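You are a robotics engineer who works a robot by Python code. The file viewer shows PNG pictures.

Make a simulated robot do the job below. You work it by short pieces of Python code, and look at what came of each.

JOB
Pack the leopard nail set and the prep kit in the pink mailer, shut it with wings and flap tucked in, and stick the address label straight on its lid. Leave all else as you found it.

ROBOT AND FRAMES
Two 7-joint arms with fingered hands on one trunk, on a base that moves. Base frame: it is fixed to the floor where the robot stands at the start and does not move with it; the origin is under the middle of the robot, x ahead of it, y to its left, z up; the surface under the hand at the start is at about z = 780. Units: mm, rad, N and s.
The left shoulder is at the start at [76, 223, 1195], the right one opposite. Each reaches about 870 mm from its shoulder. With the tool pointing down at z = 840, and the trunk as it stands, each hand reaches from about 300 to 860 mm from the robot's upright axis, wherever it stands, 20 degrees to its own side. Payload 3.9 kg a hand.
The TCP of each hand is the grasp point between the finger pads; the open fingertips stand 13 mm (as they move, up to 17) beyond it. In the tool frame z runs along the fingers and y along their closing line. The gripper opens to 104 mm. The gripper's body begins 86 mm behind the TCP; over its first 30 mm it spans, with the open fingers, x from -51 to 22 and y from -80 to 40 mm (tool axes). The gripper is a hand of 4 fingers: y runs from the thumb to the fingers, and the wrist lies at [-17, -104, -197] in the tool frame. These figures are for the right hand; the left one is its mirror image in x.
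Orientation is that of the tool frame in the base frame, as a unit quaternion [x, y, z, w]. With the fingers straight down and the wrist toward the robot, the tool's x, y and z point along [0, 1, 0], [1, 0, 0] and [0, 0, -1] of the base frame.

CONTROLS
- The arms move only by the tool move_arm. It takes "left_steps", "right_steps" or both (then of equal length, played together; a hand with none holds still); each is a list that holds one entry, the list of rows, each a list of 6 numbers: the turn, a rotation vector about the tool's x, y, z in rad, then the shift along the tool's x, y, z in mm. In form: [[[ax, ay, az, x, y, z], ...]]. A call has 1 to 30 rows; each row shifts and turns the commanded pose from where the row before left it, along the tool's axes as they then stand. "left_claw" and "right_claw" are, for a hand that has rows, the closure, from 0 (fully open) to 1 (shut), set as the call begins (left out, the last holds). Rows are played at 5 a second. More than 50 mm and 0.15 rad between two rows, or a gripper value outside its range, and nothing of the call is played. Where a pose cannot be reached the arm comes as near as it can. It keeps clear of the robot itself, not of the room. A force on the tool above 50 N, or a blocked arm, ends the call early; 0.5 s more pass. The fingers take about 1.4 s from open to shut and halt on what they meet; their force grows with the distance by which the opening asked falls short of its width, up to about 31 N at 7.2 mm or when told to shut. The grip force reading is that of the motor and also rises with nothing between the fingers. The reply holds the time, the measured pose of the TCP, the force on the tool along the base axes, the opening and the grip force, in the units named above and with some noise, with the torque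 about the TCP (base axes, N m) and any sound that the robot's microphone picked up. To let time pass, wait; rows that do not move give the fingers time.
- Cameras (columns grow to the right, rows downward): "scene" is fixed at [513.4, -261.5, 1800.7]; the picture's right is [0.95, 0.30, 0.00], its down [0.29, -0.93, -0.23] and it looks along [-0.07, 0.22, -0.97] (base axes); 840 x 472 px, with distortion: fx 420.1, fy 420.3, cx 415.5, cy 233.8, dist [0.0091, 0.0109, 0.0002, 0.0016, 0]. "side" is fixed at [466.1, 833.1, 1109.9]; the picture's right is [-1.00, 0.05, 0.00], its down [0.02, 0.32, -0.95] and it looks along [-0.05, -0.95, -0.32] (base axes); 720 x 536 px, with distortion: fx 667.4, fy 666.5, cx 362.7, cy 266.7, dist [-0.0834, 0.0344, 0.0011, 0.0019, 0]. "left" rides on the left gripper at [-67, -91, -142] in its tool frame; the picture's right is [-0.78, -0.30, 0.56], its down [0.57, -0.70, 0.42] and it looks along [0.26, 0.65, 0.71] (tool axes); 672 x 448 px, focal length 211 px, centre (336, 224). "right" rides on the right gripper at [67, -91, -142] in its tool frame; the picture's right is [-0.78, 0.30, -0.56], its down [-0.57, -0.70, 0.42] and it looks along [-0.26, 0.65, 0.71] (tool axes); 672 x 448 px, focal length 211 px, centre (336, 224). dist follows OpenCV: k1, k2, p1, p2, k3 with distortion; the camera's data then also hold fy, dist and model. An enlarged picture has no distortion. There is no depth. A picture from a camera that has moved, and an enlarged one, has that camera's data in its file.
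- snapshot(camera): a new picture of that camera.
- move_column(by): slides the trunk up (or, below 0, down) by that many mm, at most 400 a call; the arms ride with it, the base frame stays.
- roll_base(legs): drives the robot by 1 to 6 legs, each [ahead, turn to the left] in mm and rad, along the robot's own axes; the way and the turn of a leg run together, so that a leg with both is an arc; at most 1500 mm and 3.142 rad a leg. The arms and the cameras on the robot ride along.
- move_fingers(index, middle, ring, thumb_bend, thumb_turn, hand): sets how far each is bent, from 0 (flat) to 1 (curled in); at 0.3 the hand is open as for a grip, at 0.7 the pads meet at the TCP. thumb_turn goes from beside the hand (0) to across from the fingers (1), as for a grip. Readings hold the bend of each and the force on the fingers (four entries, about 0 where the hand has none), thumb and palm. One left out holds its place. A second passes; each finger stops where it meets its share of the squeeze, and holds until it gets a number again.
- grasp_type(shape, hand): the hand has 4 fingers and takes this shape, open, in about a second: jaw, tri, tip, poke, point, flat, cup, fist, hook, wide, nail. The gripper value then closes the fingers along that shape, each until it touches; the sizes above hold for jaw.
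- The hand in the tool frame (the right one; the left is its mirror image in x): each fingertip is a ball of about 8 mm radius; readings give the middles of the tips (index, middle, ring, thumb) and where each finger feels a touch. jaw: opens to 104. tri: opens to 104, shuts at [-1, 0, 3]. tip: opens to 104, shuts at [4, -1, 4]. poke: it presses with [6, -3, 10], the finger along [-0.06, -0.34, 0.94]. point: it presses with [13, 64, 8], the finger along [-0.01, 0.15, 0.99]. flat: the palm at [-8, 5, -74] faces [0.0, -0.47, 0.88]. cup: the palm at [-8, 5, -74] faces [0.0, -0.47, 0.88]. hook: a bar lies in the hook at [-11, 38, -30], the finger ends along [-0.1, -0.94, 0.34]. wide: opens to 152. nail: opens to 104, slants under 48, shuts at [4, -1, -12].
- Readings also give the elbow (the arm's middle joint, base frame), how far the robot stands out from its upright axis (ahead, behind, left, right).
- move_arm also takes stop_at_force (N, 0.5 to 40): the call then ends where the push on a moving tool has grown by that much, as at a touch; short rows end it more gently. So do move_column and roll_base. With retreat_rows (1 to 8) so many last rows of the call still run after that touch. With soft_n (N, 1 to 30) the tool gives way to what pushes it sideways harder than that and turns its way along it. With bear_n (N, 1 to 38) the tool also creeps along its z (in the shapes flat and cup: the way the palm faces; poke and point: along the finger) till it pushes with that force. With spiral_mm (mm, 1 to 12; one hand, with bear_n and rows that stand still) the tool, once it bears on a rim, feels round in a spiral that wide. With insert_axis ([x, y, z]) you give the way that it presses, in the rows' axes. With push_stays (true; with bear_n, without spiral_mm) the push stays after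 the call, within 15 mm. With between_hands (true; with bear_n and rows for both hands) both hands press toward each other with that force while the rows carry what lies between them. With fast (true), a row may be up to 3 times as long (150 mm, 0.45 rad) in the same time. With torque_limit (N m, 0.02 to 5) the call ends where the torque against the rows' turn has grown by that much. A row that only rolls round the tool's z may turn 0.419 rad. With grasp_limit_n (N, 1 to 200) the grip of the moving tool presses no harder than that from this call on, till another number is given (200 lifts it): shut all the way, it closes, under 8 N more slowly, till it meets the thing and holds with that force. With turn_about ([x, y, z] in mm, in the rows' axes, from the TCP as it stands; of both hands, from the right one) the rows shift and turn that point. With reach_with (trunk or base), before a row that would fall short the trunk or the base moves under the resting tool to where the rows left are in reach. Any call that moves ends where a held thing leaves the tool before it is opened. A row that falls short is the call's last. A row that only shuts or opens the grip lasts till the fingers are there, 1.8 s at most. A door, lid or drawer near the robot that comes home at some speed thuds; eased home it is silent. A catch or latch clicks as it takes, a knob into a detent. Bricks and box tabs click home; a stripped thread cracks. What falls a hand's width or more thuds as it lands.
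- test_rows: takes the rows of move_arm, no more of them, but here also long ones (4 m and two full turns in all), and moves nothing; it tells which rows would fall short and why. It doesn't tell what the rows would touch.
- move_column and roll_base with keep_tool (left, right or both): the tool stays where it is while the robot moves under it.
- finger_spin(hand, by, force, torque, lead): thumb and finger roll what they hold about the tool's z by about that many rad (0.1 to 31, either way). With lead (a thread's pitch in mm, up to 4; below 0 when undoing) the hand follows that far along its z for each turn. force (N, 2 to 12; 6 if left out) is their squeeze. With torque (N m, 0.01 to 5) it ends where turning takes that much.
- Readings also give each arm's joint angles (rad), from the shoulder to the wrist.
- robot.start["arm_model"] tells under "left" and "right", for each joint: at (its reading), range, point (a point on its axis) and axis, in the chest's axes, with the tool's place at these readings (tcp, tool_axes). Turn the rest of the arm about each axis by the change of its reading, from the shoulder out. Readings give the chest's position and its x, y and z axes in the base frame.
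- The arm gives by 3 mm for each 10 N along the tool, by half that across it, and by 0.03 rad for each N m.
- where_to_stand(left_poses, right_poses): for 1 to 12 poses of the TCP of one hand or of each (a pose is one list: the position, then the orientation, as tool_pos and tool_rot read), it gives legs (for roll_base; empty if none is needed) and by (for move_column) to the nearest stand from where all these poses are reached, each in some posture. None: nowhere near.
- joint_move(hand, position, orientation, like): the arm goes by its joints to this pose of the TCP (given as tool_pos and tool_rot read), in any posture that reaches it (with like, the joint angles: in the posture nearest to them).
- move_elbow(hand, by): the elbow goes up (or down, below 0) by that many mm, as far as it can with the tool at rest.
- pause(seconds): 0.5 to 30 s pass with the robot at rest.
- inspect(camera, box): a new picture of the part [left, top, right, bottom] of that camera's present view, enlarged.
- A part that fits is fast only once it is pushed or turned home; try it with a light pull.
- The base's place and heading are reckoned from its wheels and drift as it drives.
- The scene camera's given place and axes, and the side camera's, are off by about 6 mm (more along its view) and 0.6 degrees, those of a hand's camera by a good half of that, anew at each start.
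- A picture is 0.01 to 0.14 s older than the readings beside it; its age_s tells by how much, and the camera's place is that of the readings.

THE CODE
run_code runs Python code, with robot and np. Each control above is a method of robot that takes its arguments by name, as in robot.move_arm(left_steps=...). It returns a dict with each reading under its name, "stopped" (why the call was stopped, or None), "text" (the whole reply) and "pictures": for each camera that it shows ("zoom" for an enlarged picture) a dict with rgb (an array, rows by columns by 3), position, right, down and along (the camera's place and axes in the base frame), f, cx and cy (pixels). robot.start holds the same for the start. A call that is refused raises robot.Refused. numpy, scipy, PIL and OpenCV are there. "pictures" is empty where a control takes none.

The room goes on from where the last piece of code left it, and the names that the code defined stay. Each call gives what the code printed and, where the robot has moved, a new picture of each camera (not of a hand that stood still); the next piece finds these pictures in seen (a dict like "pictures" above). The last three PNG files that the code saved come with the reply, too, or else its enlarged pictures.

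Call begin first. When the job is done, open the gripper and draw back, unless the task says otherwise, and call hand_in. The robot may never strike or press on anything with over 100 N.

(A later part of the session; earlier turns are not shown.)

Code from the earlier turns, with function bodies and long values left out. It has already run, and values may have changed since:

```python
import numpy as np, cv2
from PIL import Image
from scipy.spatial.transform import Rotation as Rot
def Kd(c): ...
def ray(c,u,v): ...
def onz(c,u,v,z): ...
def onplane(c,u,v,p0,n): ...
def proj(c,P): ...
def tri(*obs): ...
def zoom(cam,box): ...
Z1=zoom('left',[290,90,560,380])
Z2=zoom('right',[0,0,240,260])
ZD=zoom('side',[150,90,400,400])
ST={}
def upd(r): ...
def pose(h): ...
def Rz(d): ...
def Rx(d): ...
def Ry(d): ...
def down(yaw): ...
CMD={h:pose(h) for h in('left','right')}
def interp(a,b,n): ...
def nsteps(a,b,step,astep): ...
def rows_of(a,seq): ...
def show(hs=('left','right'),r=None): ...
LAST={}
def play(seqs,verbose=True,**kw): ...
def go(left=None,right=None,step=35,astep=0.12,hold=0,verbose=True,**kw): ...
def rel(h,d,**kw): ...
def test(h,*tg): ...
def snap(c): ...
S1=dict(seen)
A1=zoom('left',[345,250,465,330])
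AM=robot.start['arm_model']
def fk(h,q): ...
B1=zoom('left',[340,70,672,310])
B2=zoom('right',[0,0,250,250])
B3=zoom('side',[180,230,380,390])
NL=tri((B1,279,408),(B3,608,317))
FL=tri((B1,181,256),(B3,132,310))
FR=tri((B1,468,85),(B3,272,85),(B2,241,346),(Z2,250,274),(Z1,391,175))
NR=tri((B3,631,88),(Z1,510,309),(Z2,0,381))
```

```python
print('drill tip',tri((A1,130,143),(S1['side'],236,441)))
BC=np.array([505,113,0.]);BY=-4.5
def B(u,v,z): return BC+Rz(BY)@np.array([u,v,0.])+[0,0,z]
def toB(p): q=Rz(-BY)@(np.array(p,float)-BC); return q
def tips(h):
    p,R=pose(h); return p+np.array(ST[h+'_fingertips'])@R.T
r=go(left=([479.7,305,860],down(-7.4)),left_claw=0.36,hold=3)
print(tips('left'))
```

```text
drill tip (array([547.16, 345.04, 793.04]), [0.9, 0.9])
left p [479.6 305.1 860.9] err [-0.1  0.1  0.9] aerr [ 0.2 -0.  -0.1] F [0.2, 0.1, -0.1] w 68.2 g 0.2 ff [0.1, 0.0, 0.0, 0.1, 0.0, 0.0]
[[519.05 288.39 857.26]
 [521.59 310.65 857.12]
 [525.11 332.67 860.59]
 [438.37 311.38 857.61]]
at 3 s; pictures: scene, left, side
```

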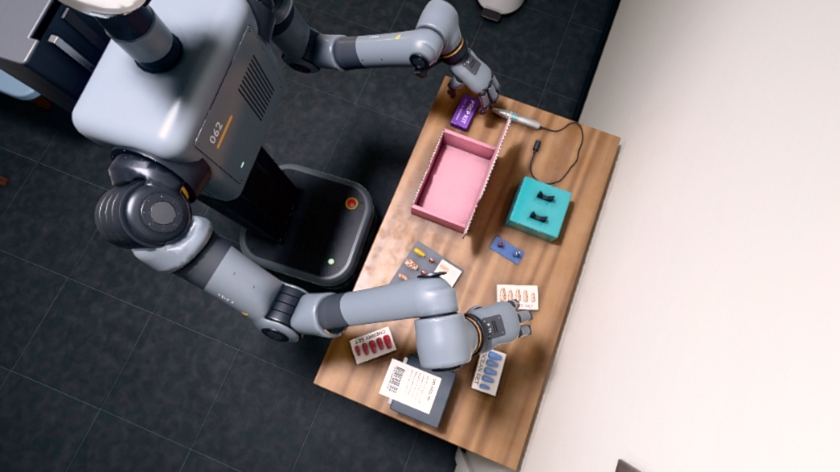

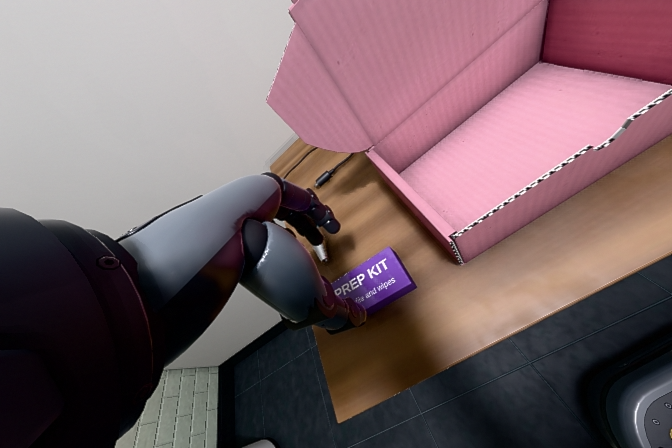

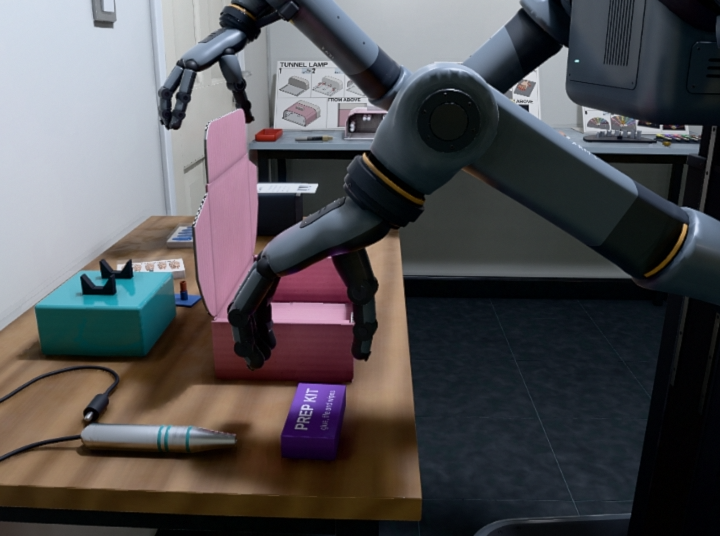

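```python
C1=zoom('left',[250,20,600,300])
go(left=([479.7,305,825],None))
go(left=([479.7,305,798],None),step=8,stop_at_force=4)
go(left=(CMD['left'][0],None),left_claw=1.0,grasp_limit_n=12,hold=3)
print(tips('left'))
rel('left',[0,0,40],step=10)
```

```text
left p [480.  305.3 826.2] err [0.3 0.3 1.2] aerr [ 0.2 -0.  -0.1] F [0.2, -0.2, -0.9] w 68.2 g 0.1 ff [0.0, 0.0, 0.0, 0.1, 0.0, 0.0]
left p [479.3 303.4 799. ] err [-0.4 -1.6  1. ] aerr [ 0.2 -0.  -0.1] F [0.2, 0.7, 0.0] w 68.2 g 0.0 ff [0.1, 0.0, 0.1, 0.0, 0.1, 0.1]
left p [479.2 303.5 799. ] err [-0.5 -1.5  1. ] aerr [ 0.2 -0.  -0.1] F [-0.8, -0.4, -0.8] w 37.7 g 12.0 ff [6.3, 3.8, 2.3, 0.0, 12.4, 0.1]
[[503.02 290.67 795.37]
 [505.58 311.52 795.83]
 [506.95 332.51 799.09]
 [448.26 306.8  795.6 ]]
left p [478.3 305.3 838.5] err [-1.4  0.3  0.5] aerr [ 0.2 -0.  -0.1] F [-0.1, -0.1, -0.4] w 36.9 g 11.8 ff [6.6, 4.1, 2.2, 0.0, 12.8, 0.1]
at 9 s; pictures: scene, left, side, 033_zoom.png
```

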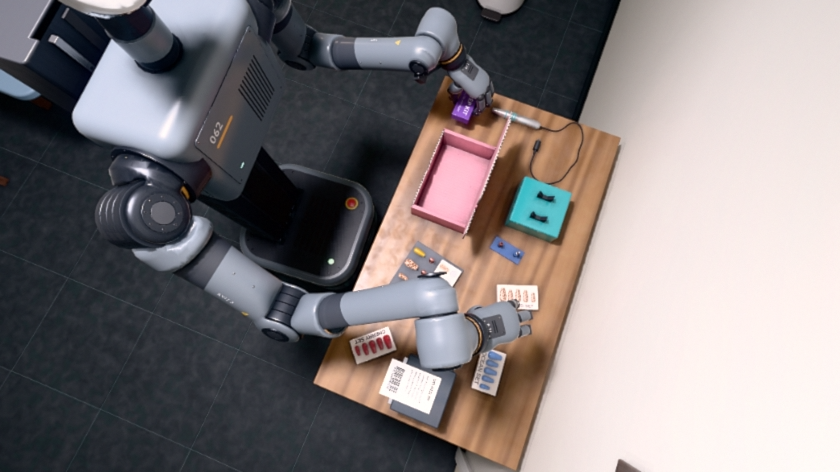

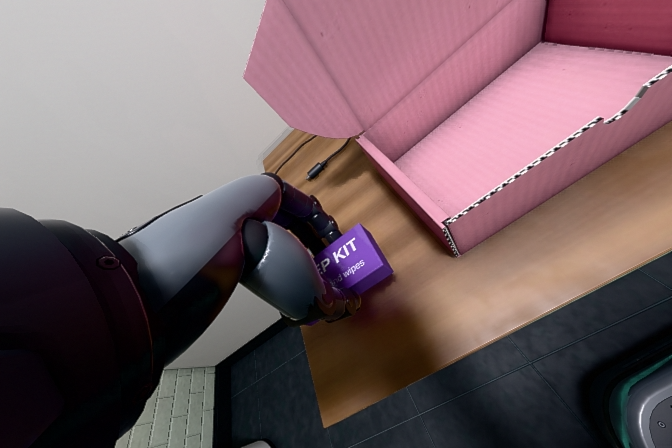

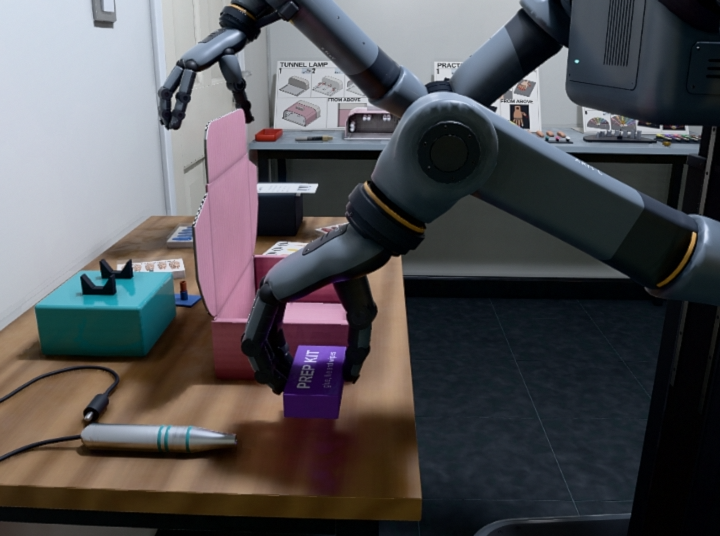

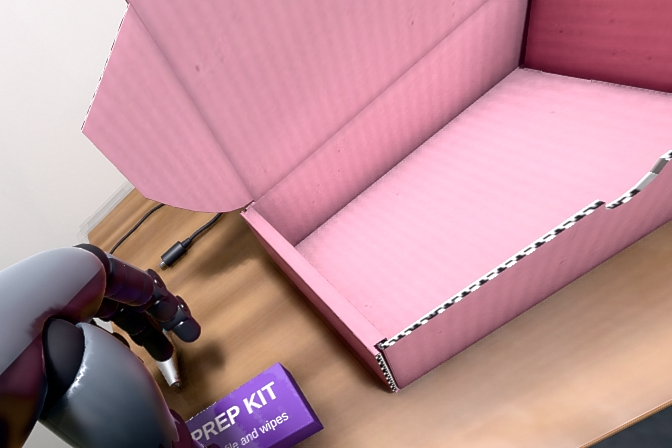

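```python
go(left=([460,305,915],None),step=25)
go(left=([450,290,915],down(-94.5)))
go(left=(B(-15,42,905),down(-94.5)),step=20)
print(toB(pose('left')[0]),[toB(t) for t in tips('left')],ST['left_elbow'])
```

```text
left p [458.8 305.7 914.7] err [-1.2  0.7 -0.3] aerr [ 0.2 -0.2 -0.1] F [-0.7, 0.5, 0.0] w 36.9 g 11.2 ff [6.5, 4.1, 2.2, 0.0, 12.8, 0.0]
left p [448.9 290.  914.9] err [-1.1  0.  -0.1] aerr [-0.3  0.  -0.1] F [0.6, -0.2, 0.9] w 37.2 g 12.3 ff [6.6, 4.3, 1.4, 0.0, 12.4, 0.0]
left p [492.4 155.2 905.1] err [-0.94 -0.85  0.1 ] aerr [-0.2  0.   0. ] F [-0.1, 0.1, 0.2] w 37.2 g 12.2 ff [6.6, 4.2, 1.9, 0.0, 12.8, 0.0]
[-15.87  41.08 905.1 ] [array([-24.66,  16.66, 900.9 ]), array([ -4.26,  16.47, 901.8 ]), array([ 15.54,  18.1 , 906.  ]), array([-16.49,  73.07, 901.87])] [209.4, 397.4, 1003.9]
at 15 s; pictures: scene, left, side
```

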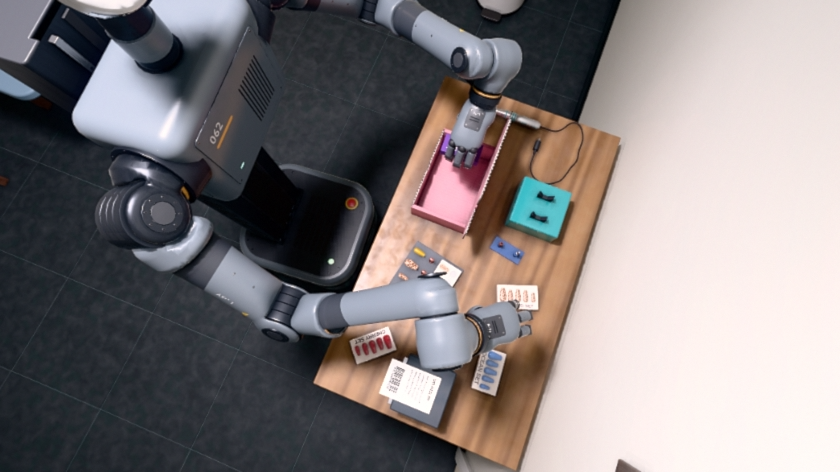

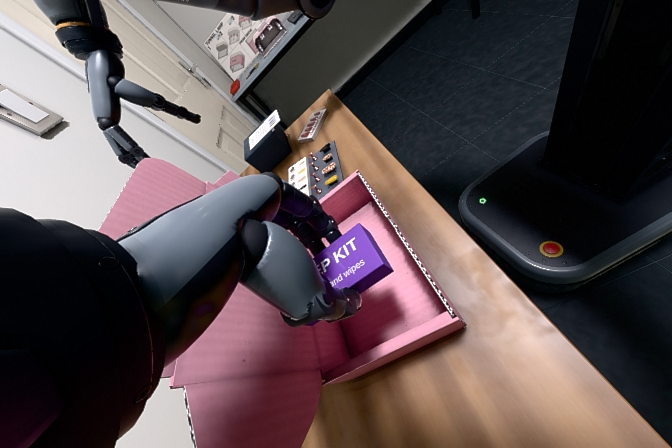

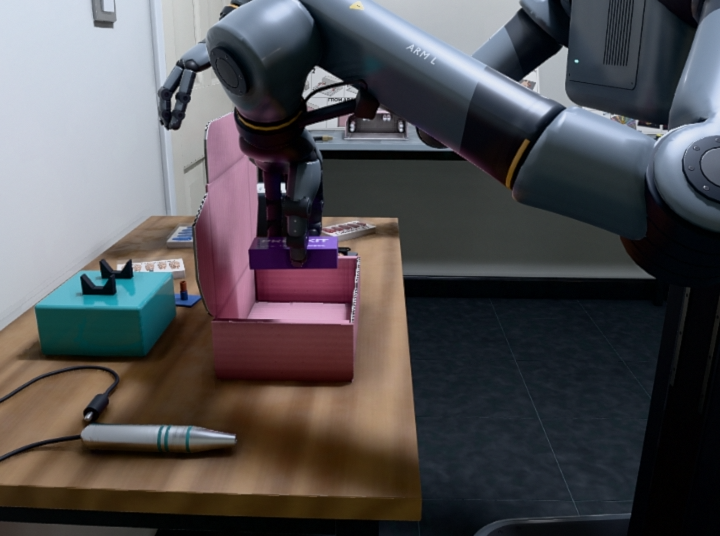

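```python
vdir=Rz(BY)@[0,1,0.];udir=Rz(BY)@[1,0,0.]
print([toB(onplane(seen['side'],*p,B(0,65,0),vdir)) for p in[(249,268),(337,268)]])
print([toB(onplane(seen['side'],207,40,B(0,v,0),vdir)) for v in(120,150,190)])
go(left=(B(-5,42,860),None),step=15)
go(left=(B(-5,42,825),None),step=10,stop_at_force=3)
```

```text
[array([ 39.88,  65.  , 890.56]), array([-51.5 ,  65.  , 891.36])]
[array([  54.88,  120.  , 1116.31]), array([  47.3 ,  150.  , 1115.99]), array([  37.21,  190.  , 1115.56])]
left p [502.9 155.1 859.9] err [-0.41 -0.16 -0.1 ] aerr [-0.3  0.   0. ] F [0.6, -0.5, -0.3] w 37.3 g 12.4 ff [6.8, 4.4, 1.9, 0.1, 12.9, 0.0]
left p [502.3 154.8 824.1] err [-1.01 -0.46 -0.9 ] aerr [-0.3  0.   0. ] F [0.2, -0.5, -0.7] w 36.8 g 12.3 ff [6.5, 4.5, 2.3, 0.0, 13.2, 0.0]
at 18 s; pictures: scene, left, side
```

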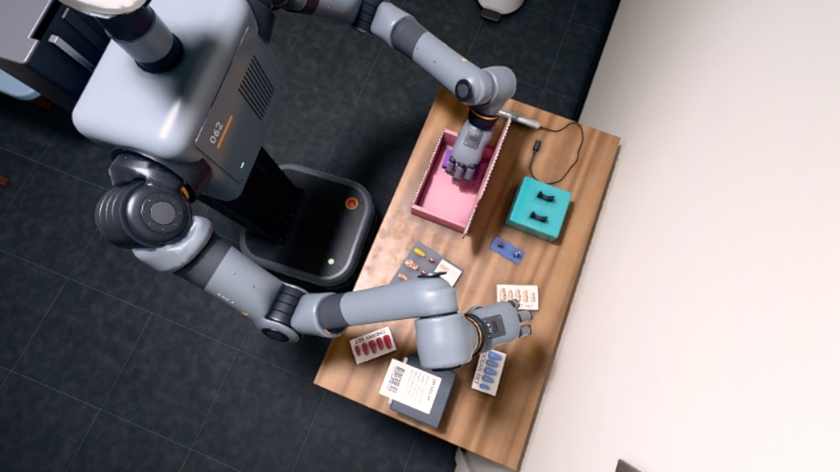

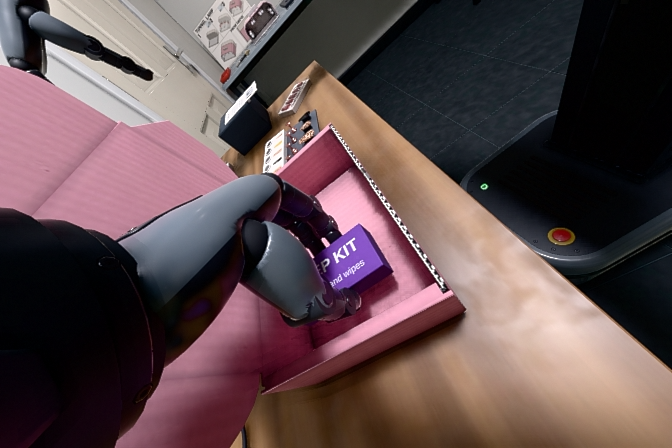

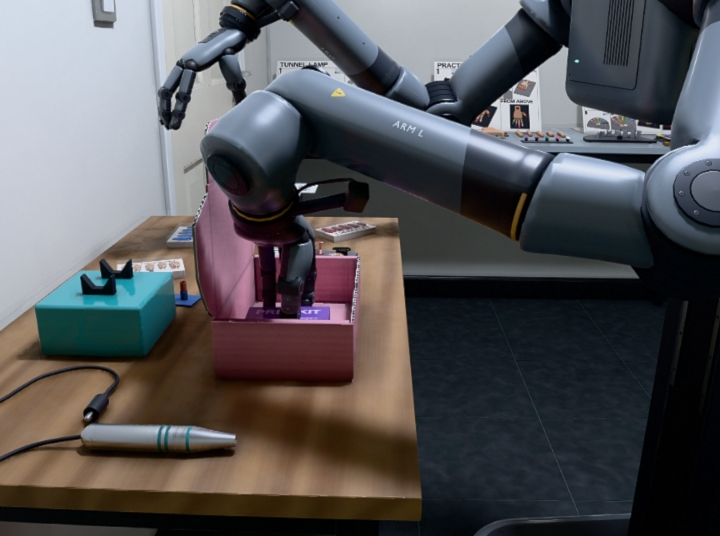

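```python
go(left=(B(-4,42,797),None),step=4,stop_at_force=3)
go(left=(CMD['left'][0],None),left_claw=0.47,hold=4)
print([toB(t) for t in tips('left')])
go(left=(B(-6,42,830),None),step=10)
go(left=(B(-15,42,930),None),step=25)
```

```text
left p [504.3 153.6 802.4] err [0. 0. 0.] aerr [0. 0. 0.] F [-0.6, -0.3, 0.9] w 37.1 g 12.3 ff [6.1, 5.0, 1.3, 0.1, 12.5, 0.0]
STOPPED stopped in row 8 (left hand): the force on the tool changed by as much as was asked; the commanded pose now lies on the row's line, as far along as the tool got
left p [504.5 153.7 802. ] err [ 0.2  0.1 -0.4] aerr [-0.1  0.  -0. ] F [-0.2, 0.6, -0.2] w 55.2 g 0.1 ff [0.1, 0.1, 0.0, 0.0, 0.0, 0.1]
[array([-13.26,   4.51, 797.79]), array([  7.73,   4.52, 799.04]), array([ 30.13,   5.45, 802.18]), array([ -3.2 ,  77.02, 798.49])]
left p [501.1 156.1 830.8] err [-1.21  0.76  0.8 ] aerr [ 0.5  0.1 -0.1] F [0.1, 0.5, 0.7] w 55.2 g 0.1 ff [0.1, 0.1, 0.0, 0.1, 0.0, 0.0]
left p [493.1 156.4 931.1] err [-0.24  0.35  1.1 ] aerr [ 0.5  0.1 -0.1] F [-0.5, 0.0, 0.4] w 55.2 g 0.1 ff [0.1, 0.0, 0.1, 0.0, 0.0, 0.1]
at 25 s; pictures: scene, left, side
```

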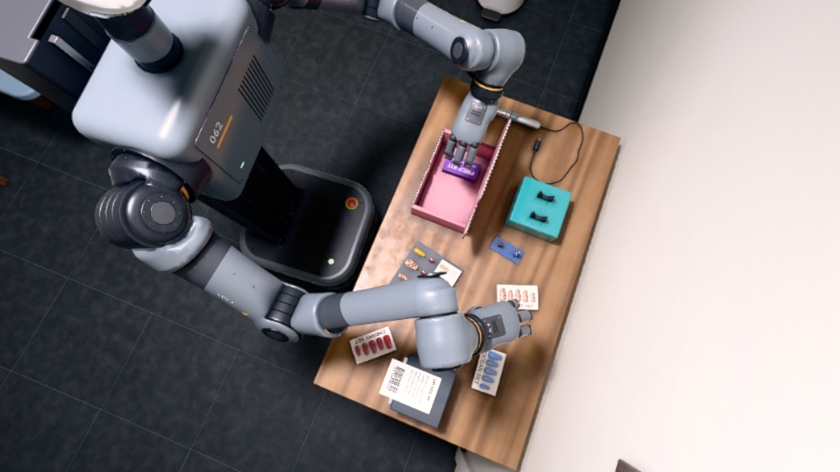

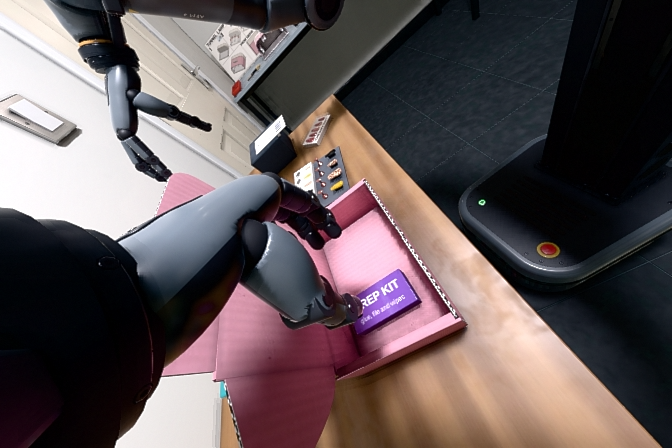

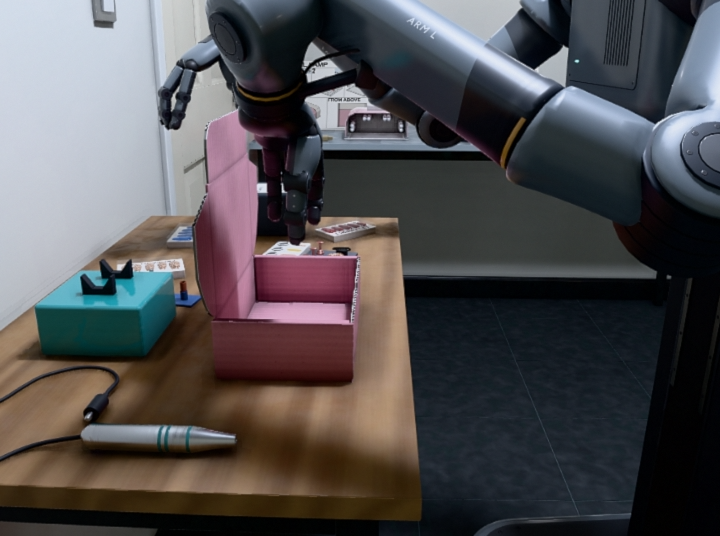

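```python
go(left=([430,370,980],down(-70)),right=([560,-170,980],down(70)))
pre=dict(scene=snap('scene'),side=snap('side'))
r=upd(robot.roll_base(legs=[[120,0]]));print(r['text'])
for h in CMD: CMD[h]=pose(h)
test('right',([718,-119,900],down(105.4)),([718,-119,797],down(105.4)))
```

```text
left p [429.8 370.1 982.7] err [-0.2  0.1  2.7] aerr [0.3 0.2 0. ] F [0.5, 0.3, -0.1] w 55.2 g 0.0 ff [0.1, 0.0, 0.0, 0.0, 0.0, 0.1]
right p [ 559.4 -169.1  980. ] err [-0.6  0.9  0. ] aerr [-0.  -0.2 -0.3] F [1.0, 0.0, 0.8] w 103.5 g 0.1 ff [0.0, 0.0, 0.1, 0.1, 0.0, 0.0]
time_s: 28.4
left_tool_pos: [551.1, 367.2, 982.1]
left_tool_rot: [0.985, 0.171, -0.001, -0.003]
left_force: [-0.1, 0.4, -0.1]
left_wrist_torque: [0.01, 0.0, 0.01]
left_grip_width: 55.2
left_grasp_force: 0.0
left_shape: jaw
left_bend: [0.49, 0.49, 0.49, 0.49, 1.0]
left_finger forces: [0.1, 0.1, 0.0, 0.0, 0.0, 0.1]
left_fingertips: [[-9.6, 36.0, 4.4], [11.4, 36.0, 3.2], [33.8, 35.1, 0.1], [0.5, -36.5, 3.3]]
left_joint angles: [-0.031, 0.939, 0.405, 2.084, 1.648, -1.737, -0.799]
left_elbow: [209.4, 460.7, 1031.1]
right_tool_pos: [679.1, -171.9, 977.6]
right_tool_rot: [0.178, 0.984, -0.001, -0.001]
right_force: [-0.4, 0.2, -0.6]
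right_wrist_torque: [0.0, 0.0, 0.02]
right_grip_width: 103.5
right_grasp_force: 0.0
right_shape: jaw
right_bend: [0.3, 0.3, 0.3, 0.3, 0.98]
right_finger forces: [0.0, 0.0, 0.0, 0.0, 0.0, 0.0]
right_fingertips: [[12.4, 58.8, 2.8], [-10.9, 60.2, 3.6], [-34.6, 60.3, 0.5], [-1.2, -60.2, 1.7]]
right_joint angles: [0.524, 0.483, -0.086, 1.89, 1.115, -1.758, -0.546]
right_elbow: [366.7, -339.3, 990.3]
trunk travel left (down, up): [-647.0, 293.0]
robot x, y, heading: [117.6, -3.2, -0.005]
stands out: [628.0, 235.0, 536.0, 410.0]
chest position: [119.5, -1.7, 1193.7]
chest axes: [[1.0, -0.0038, -0.0014], [0.0038, 1.0, -0.0001], [0.0014, 0.0001, 1.0]]
every row is in reach
right fingertips at the last pose, as now bent (base frame): [[691.0, -66.0, 796.0], [712.0, -58.0, 795.0], [736.0, -52.0, 799.0], [734.0, -177.0, 798.0]]
at 28 s; pictures: scene, right, left, side
```

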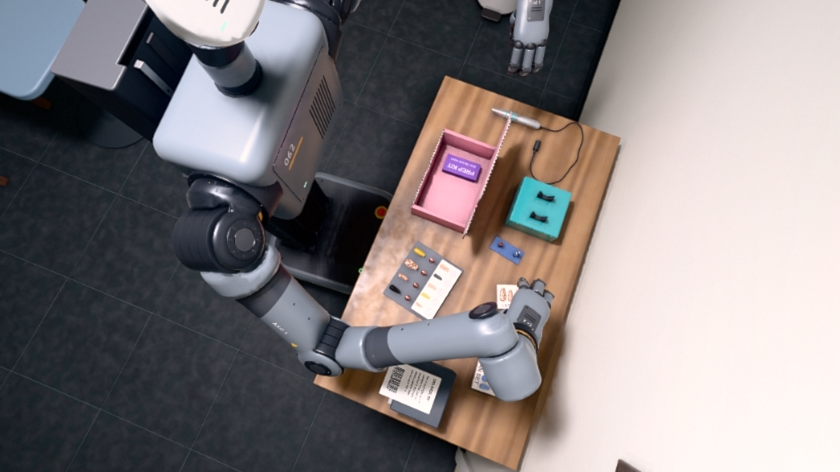

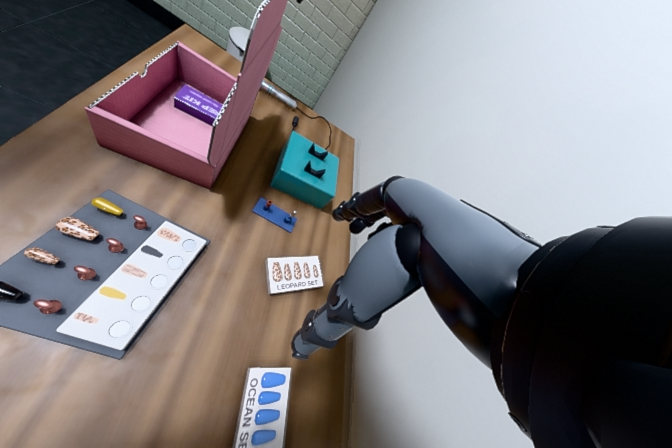

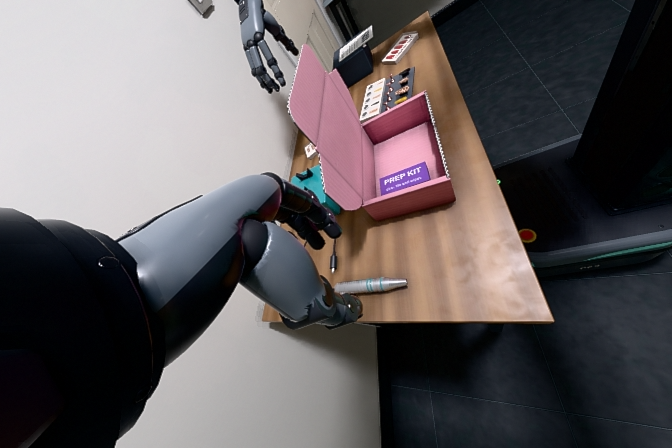

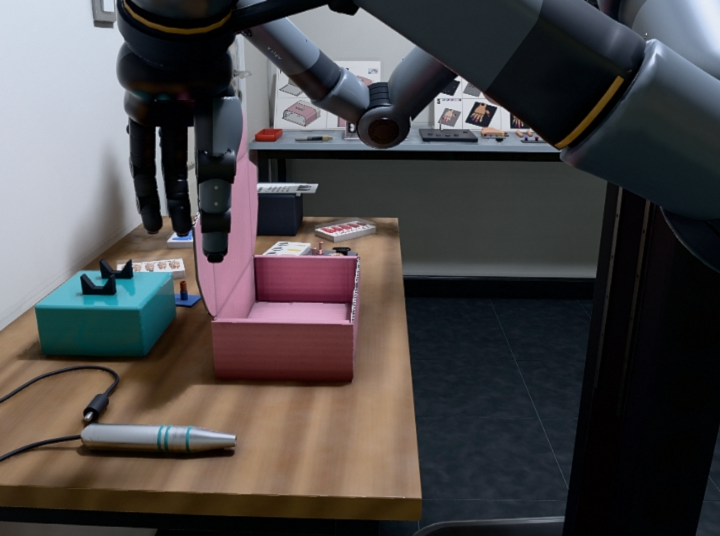

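```python
D1=zoom('right',[240,235,360,315])
go(right=([718,-119,900],down(105.4)),right_claw=0.27,hold=2)
print(ST['right_elbow'])
D2=zoom('right',[200,150,440,310])
```

```text
right p [ 718.  -119.   902.2] err [0.  0.  2.2] aerr [ 0.1 -0.2  0. ] F [-0.2, 0.2, 0.1] w 74.8 g 0.0 ff [0.0, 0.0, 0.1, 0.0, 0.0, 0.0]
[424.8, -295.7, 1030.4]
at 30 s; pictures: scene, right, side, 057_zoom.png, 059_zoom.png
```

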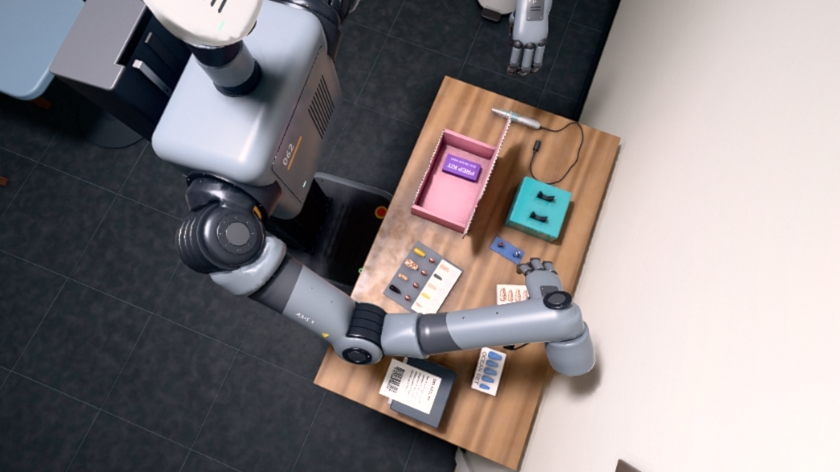

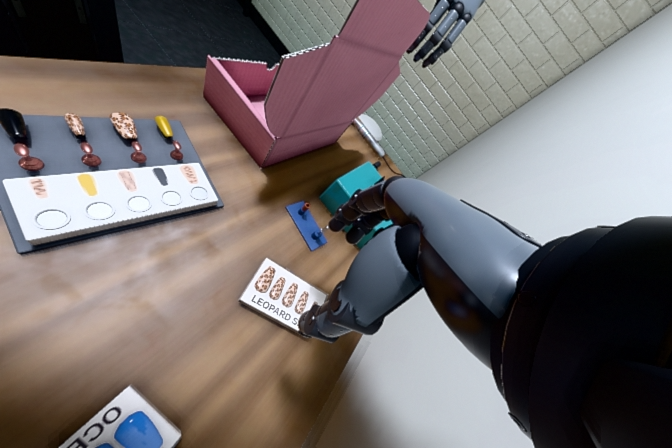

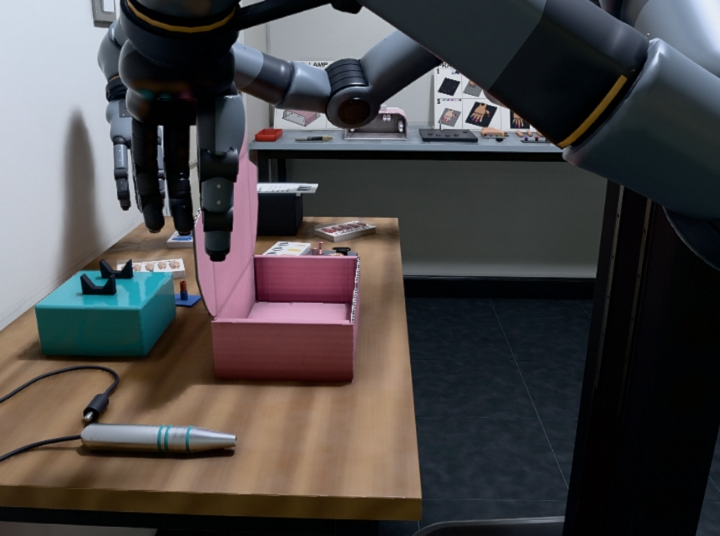

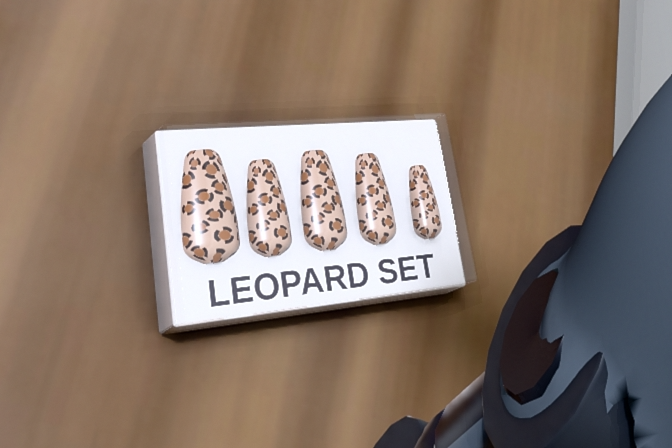

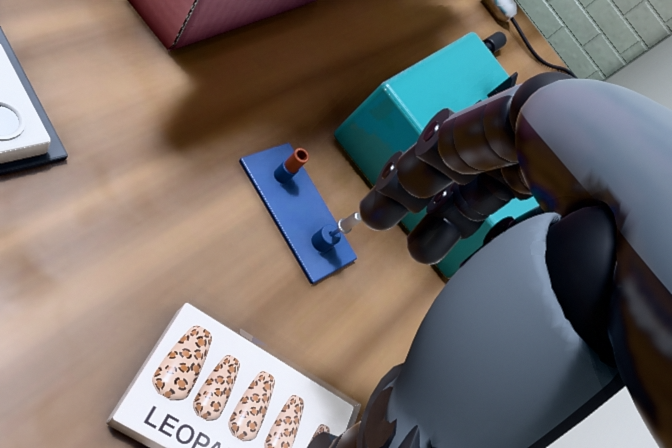

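```python
cs=[onz(D1,*p,793) for p in[(155,130),(436,119),(466,285),(174,326)]]
print(cs,np.mean(cs,0))
print(tri((D1,155,130),(D2,187,302)),tri((D1,174,326),(D2,111,419)),onz(D2,187,302,793),onz(D2,111,419,793))
print('stand',[onz(D2,*p,783) for p in[(240,159),(311,284),(357,259)]], onz(D2,350,222,810))
print('box FR bot',onz(D2,172,50,780),toB(onz(D2,172,50,780)))
print(tips('right'))
```

```text
[array([ 669.92, -107.38,  793.  ]), array([761.17, -82.87, 793.  ]), array([ 775.12, -135.92,  793.  ]), array([ 684.4 , -160.41,  793.  ])] [ 722.65 -121.65  793.  ]
(array([ 672.97, -102.83,  781.41]), [0.1, 0.1]) (array([ 687.8 , -158.35,  781.56]), [0.5, 0.5]) [ 673.15 -108.2   793.  ] [ 687.25 -161.78  793.  ]
stand [array([633.98, -25.8 , 783.  ]), array([709.09, -47.17, 783.  ]), array([718.62, -12.55, 783.  ])] [698.4  -21.29 810.  ]
box FR bot [562.37  -6.94 780.  ] [  66.61 -115.07  780.  ]
[[ 694.88  -78.69  899.02]
 [ 716.92  -72.1   898.41]
 [ 738.39  -65.77  903.01]
 [ 730.86 -165.24  897.53]]
at 30 s; pictures: none, as the robot has not moved
```

```python
go(right=([715.8,-123.6,830],down(105.2)),step=20)
go(right=([715.8,-123.6,796],None),step=8,stop_at_force=3)
print(ST['right_elbow'])
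go(right=(CMD['right'][0],None),right_claw=1.0,grasp_limit_n=12,hold=3)
print(tips('right'))
rel('right',[0,0,40],step=10)
```

```text
right p [ 716.3 -123.8  831.3] err [ 0.5 -0.2  1.3] aerr [ 0.2 -0.1  0.2] F [0.6, -0.2, -0.2] w 74.8 g 0.1 ff [0.0, 0.1, 0.0, 0.0, 0.0, 0.0]
right p [ 716.1 -124.   798.8] err [ 0.3 -0.4  2.8] aerr [ 0.2 -0.3  0.1] F [0.4, -0.8, -0.8] w 74.8 g 0.1 ff [0.0, 0.1, 0.0, 0.0, 0.0, 0.0]
[412.5, -285.6, 1009.3]
right p [ 716.3 -123.8  798.9] err [ 0.5 -0.2  2.9] aerr [ 0.1 -0.2  0.2] F [0.2, 0.0, -0.2] w 50.3 g 12.4 ff [6.4, 2.6, 2.0, 0.0, 11.0, 0.0]
[[ 698.08  -94.48  794.51]
 [ 718.    -89.62  794.99]
 [ 739.06  -85.17  798.98]
 [ 725.65 -158.46  796.35]]
right p [ 715.1 -123.1  839.8] err [-0.7  0.5  3.8] aerr [ 0.1 -0.2  0.1] F [0.1, -0.8, 0.4] w 49.7 g 11.8 ff [6.8, 3.2, 1.7, 0.1, 11.6, 0.0]
at 36 s; pictures: scene, right, side
```

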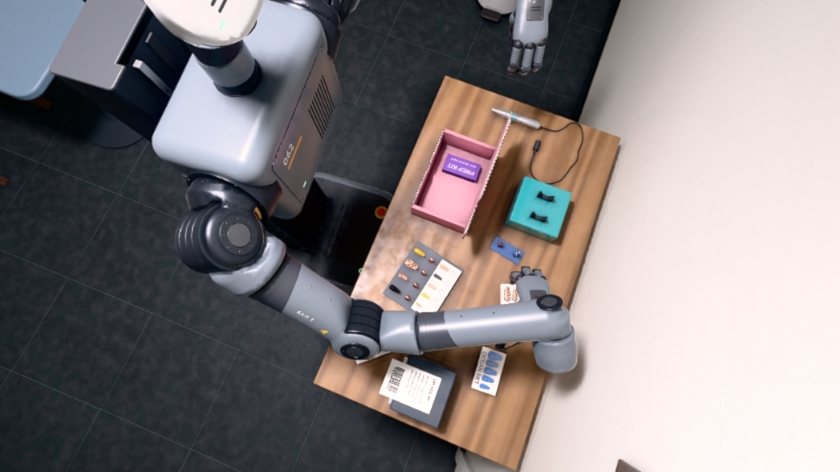

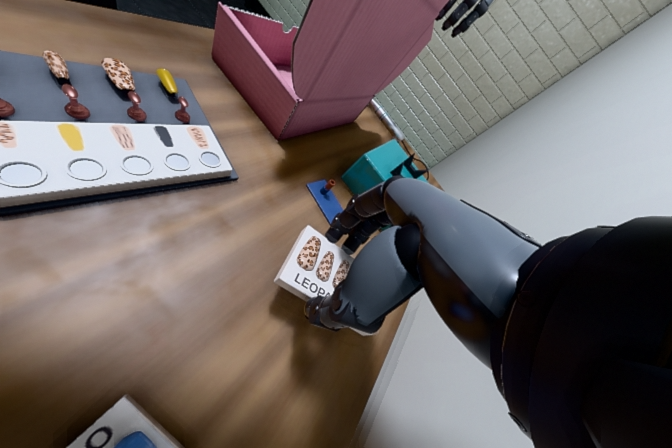

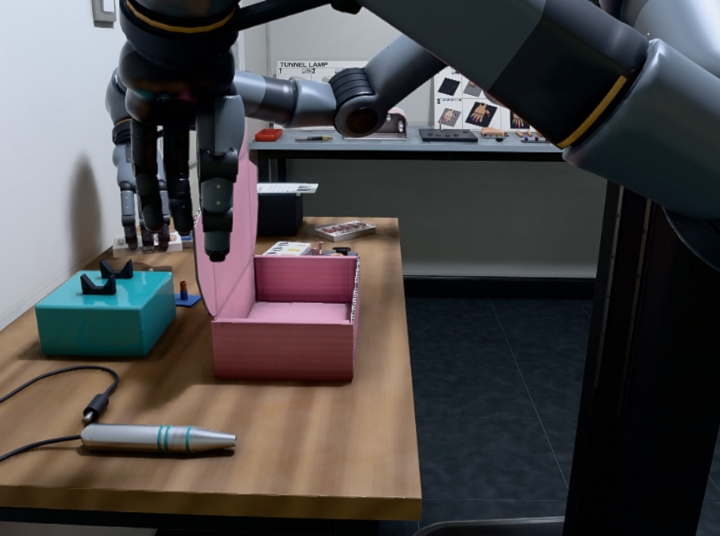

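```python
go(right=([700,-140,915],None),step=20)
go(right=([600,-150,915],down(85.5)),step=30)
r=upd(robot.roll_base(legs=[[-120,0]]));print(r['stopped'],r['robot x, y, heading'])
for h in CMD: CMD[h]=pose(h)
go(right=(B(-25,-130,910),down(85.5)),step=25)
E1=zoom('right',[120,0,480,300])
```

```text
right p [ 698.9 -140.5  917.9] err [-1.1 -0.5  2.9] aerr [ 0.1 -0.2  0.1] F [0.0, 0.5, -0.2] w 49.7 g 12.0 ff [6.7, 3.1, 1.7, 0.0, 11.6, 0.0]
right p [ 598.1 -149.3  918.2] err [-1.9  0.7  3.2] aerr [0. 0. 0.] F [0.3, -0.4, -0.2] w 49.7 g 12.2 ff [6.9, 3.1, 1.7, 0.0, 11.5, 0.0]
None [1.6, -2.3, -0.004]
right p [473.6 -13.3 908.5] err [ 3.72  1.34 -1.5 ] aerr [0.  0.1 0. ] F [0.3, 0.2, -0.3] w 49.3 g 11.8 ff [6.8, 3.3, 1.5, 0.1, 11.6, 0.1]
at 42 s; pictures: scene, right, left, side, 070_zoom.png
```

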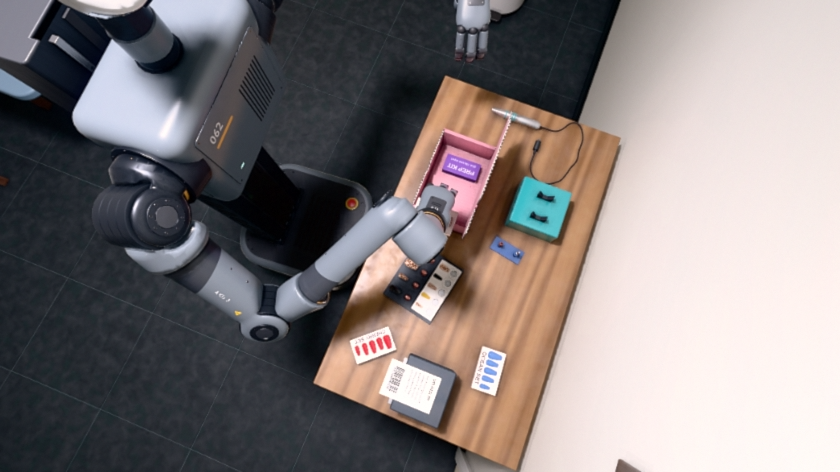

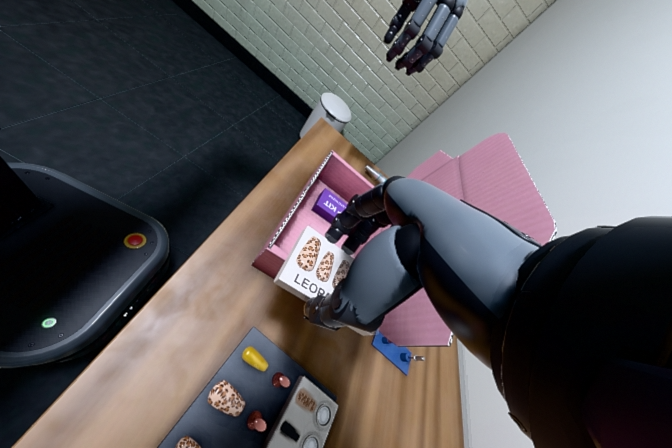

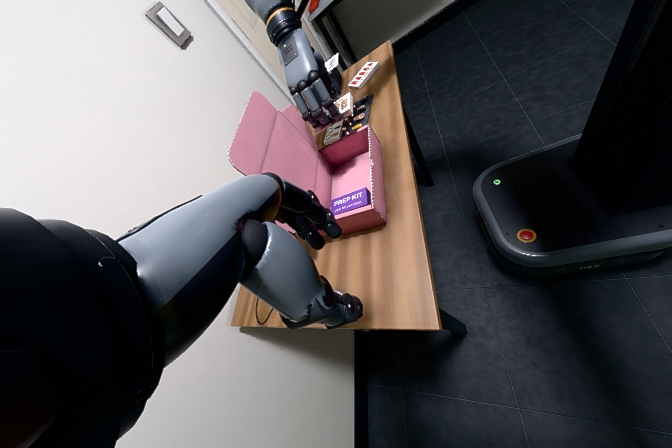

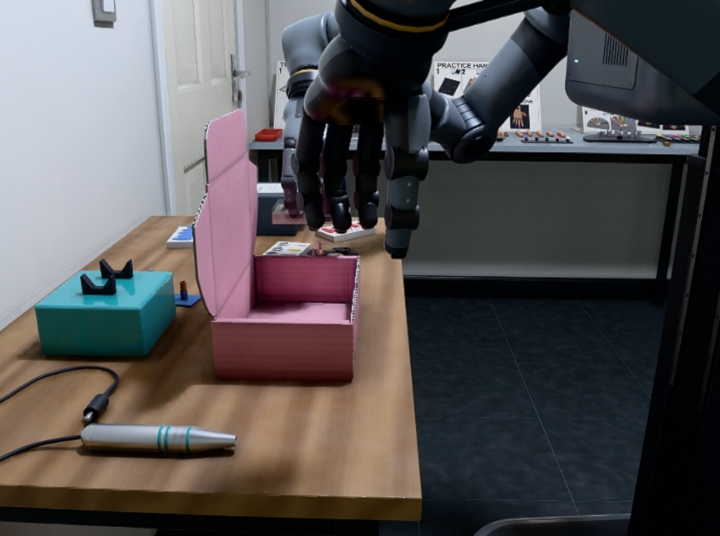

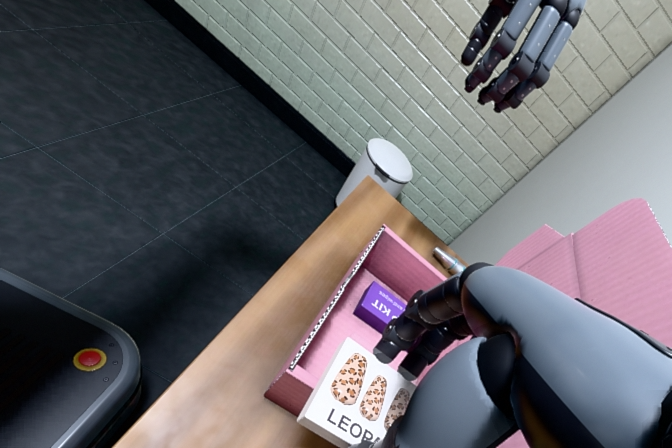

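```python
def sync(hs=('left','right')):
    upd(robot.pause(seconds=0.5))
    for h in hs: CMD[h]=pose(h)
sync()
print('NL',toB(onz(E1,384,225,848)),'NR',toB(onz(E1,264,397,848)))
print('prep',[toB(onz(E1,*p,807)) for p in[(375,281),(357,305)]])
go(left=([400,300,1020],down(-15)),right=(B(-8,-40,900),down(85.5)),step=25)
E2=zoom('left',[330,50,600,330]);E3=zoom('side',[180,170,400,390])
```

```text
NL [-71.85  91.57 848.  ] NR [ -76.42 -141.54  848.  ]
prep [array([-42.32,  54.95, 807.  ]), array([-46.74,   7.65, 807.  ])]
  >> left hand out of reach, approached as far as the arm can: row 7 (row 7: joint 4 at its end (1 is at the shoulder); short by 3.0 mm and 0.035 rad)
left p [ 409.1  315.5 1010.9] err [ 9.1 15.5 -9.1] aerr [  0.5  -0.1 -14.1] F [0.2, -1.0, 0.2] w 55.2 g 0.2 ff [0.1, 0.0, 0.0, 0.0, 0.0, 0.1]
right p [487.4  53.7 903. ] err [ -6.49 -20.05   3.  ] aerr [ 0.   0.1 -0.1] F [-0.3, 0.0, 0.0] w 48.9 g 11.8 ff [6.9, 3.3, 1.4, 0.1, 11.8, 0.0]
at 45 s; pictures: scene, right, left, side, 074_zoom.png, 075_zoom.png
```

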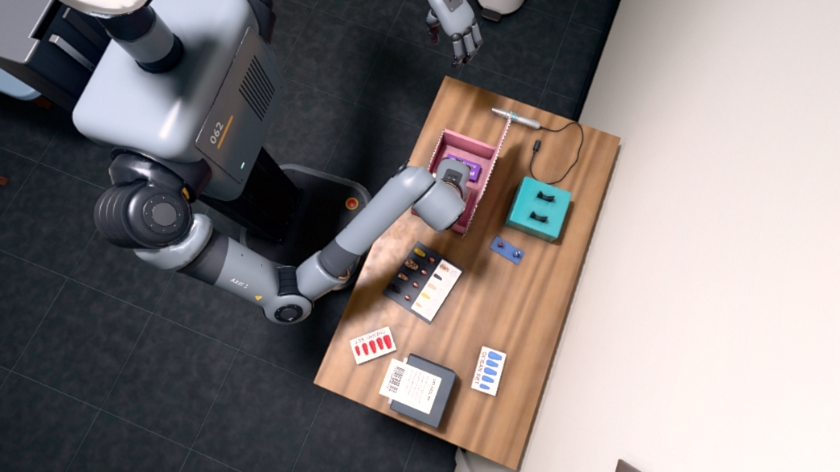

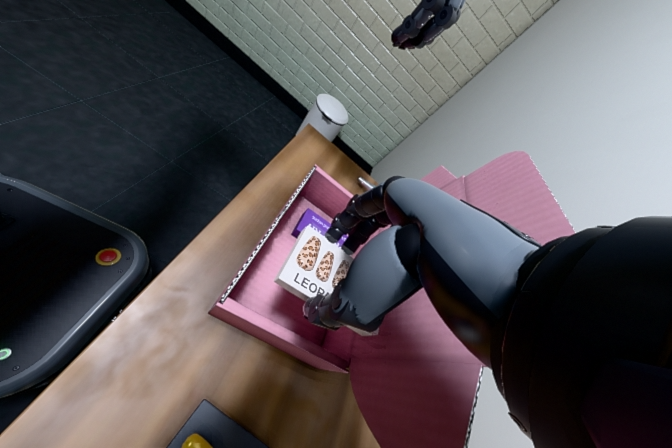

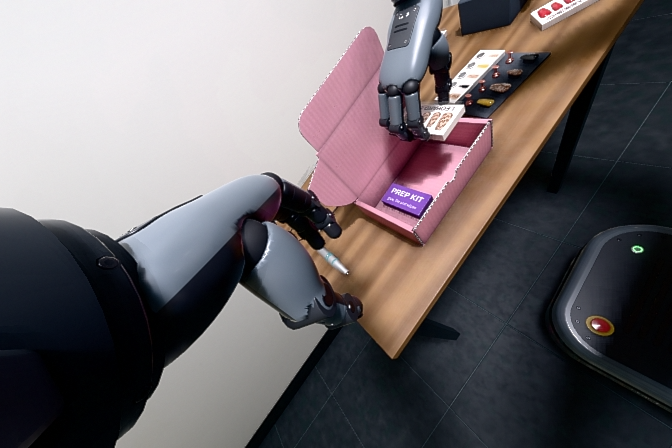

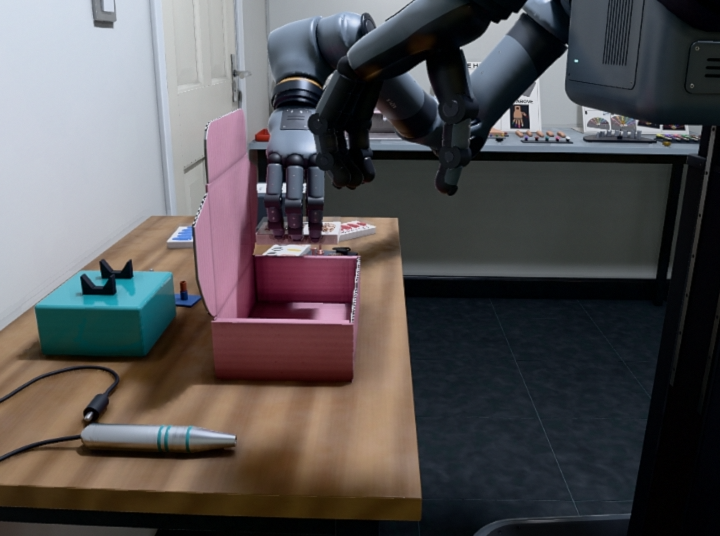

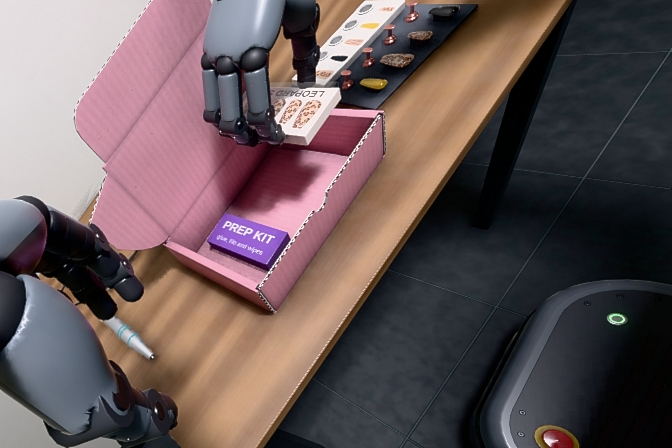

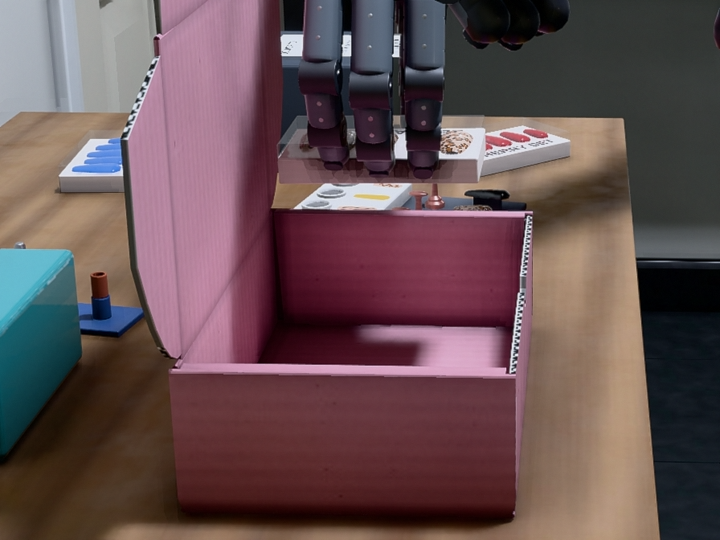

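```python
_play=play
def play(seqs,verbose=True,**kw):
    n=max(len(s) for s in seqs.values())
    seqs={h:list(s)+[s[-1]]*(n-len(s)) for h,s in seqs.items()}
    for i in range(0,n,30):
        a={h+'_steps':[rows_of(CMD[h],s[i:i+30])] for h,s in seqs.items()}
        r=upd(robot.move_arm(**a,**kw)); LAST['r']=r
        short='out of reach' in r['text'] or 'short by' in r['text']
        for h,s in seqs.items():
            CMD[h]=(np.array(s[i:i+30][-1][0],float),s[i:i+30][-1][1])
            if r['stopped'] or short or 'bear_n' in kw or 'soft_n' in kw: CMD[h]=pose(h)
        for l in r['text'].split('\n'):
            if any(w in l for w in('sound','short','click','thud','heard')): print('  >>',l)
        if r['stopped'] or short: break
    if verbose: show(seqs.keys())
    return r
sync()
def boxlines():
    c=[(-70,-109),(70,-109),(70,109),(-70,109)]
    L=[]
    for i in range(4):
        a,b=c[i],c[(i+1)%4]
        L+=[(B(*a,848),B(*b,848)),(B(*a,780),B(*a,848))]
    return L
def overlay(c,name,lines=(),pts=(),s=1.5):
    im=cv2.resize(np.ascontiguousarray(c['rgb']),None,fx=s,fy=s,interpolation=cv2.INTER_CUBIC)
    for a,b in lines:
        P=np.linspace(a,b,8)
        if ((P-c['position'])@c['along']).min()<10: continue
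        q=((proj(c,P)+.5)*s-.5)
        cv2.polylines(im,[np.round(q*8).astype(np.int32)],False,(0,255,0),1,cv2.LINE_AA,3)
    for p in pts:
        if (p-c['position'])@c['along']<10: continue
        q=(proj(c,p)[0]+.5)*s-.5; rad=8*c['f']*s/((p-c['position'])@c['along'])
        cv2.circle(im,tuple(np.round(q).astype(int)),int(rad),(255,255,0),1,cv2.LINE_AA)
    Image.fromarray(im).save(name)
E4=zoom('right',[170,130,480,400])
for c,n in((E2,'a.png'),(E3,'b.png'),(E4,'c.png')): overlay(c,n,boxlines(),list(tips('right'))+list(tips('left')))
```

```text
at 46 s; pictures: scene, side, a.png, b.png, c.png
```

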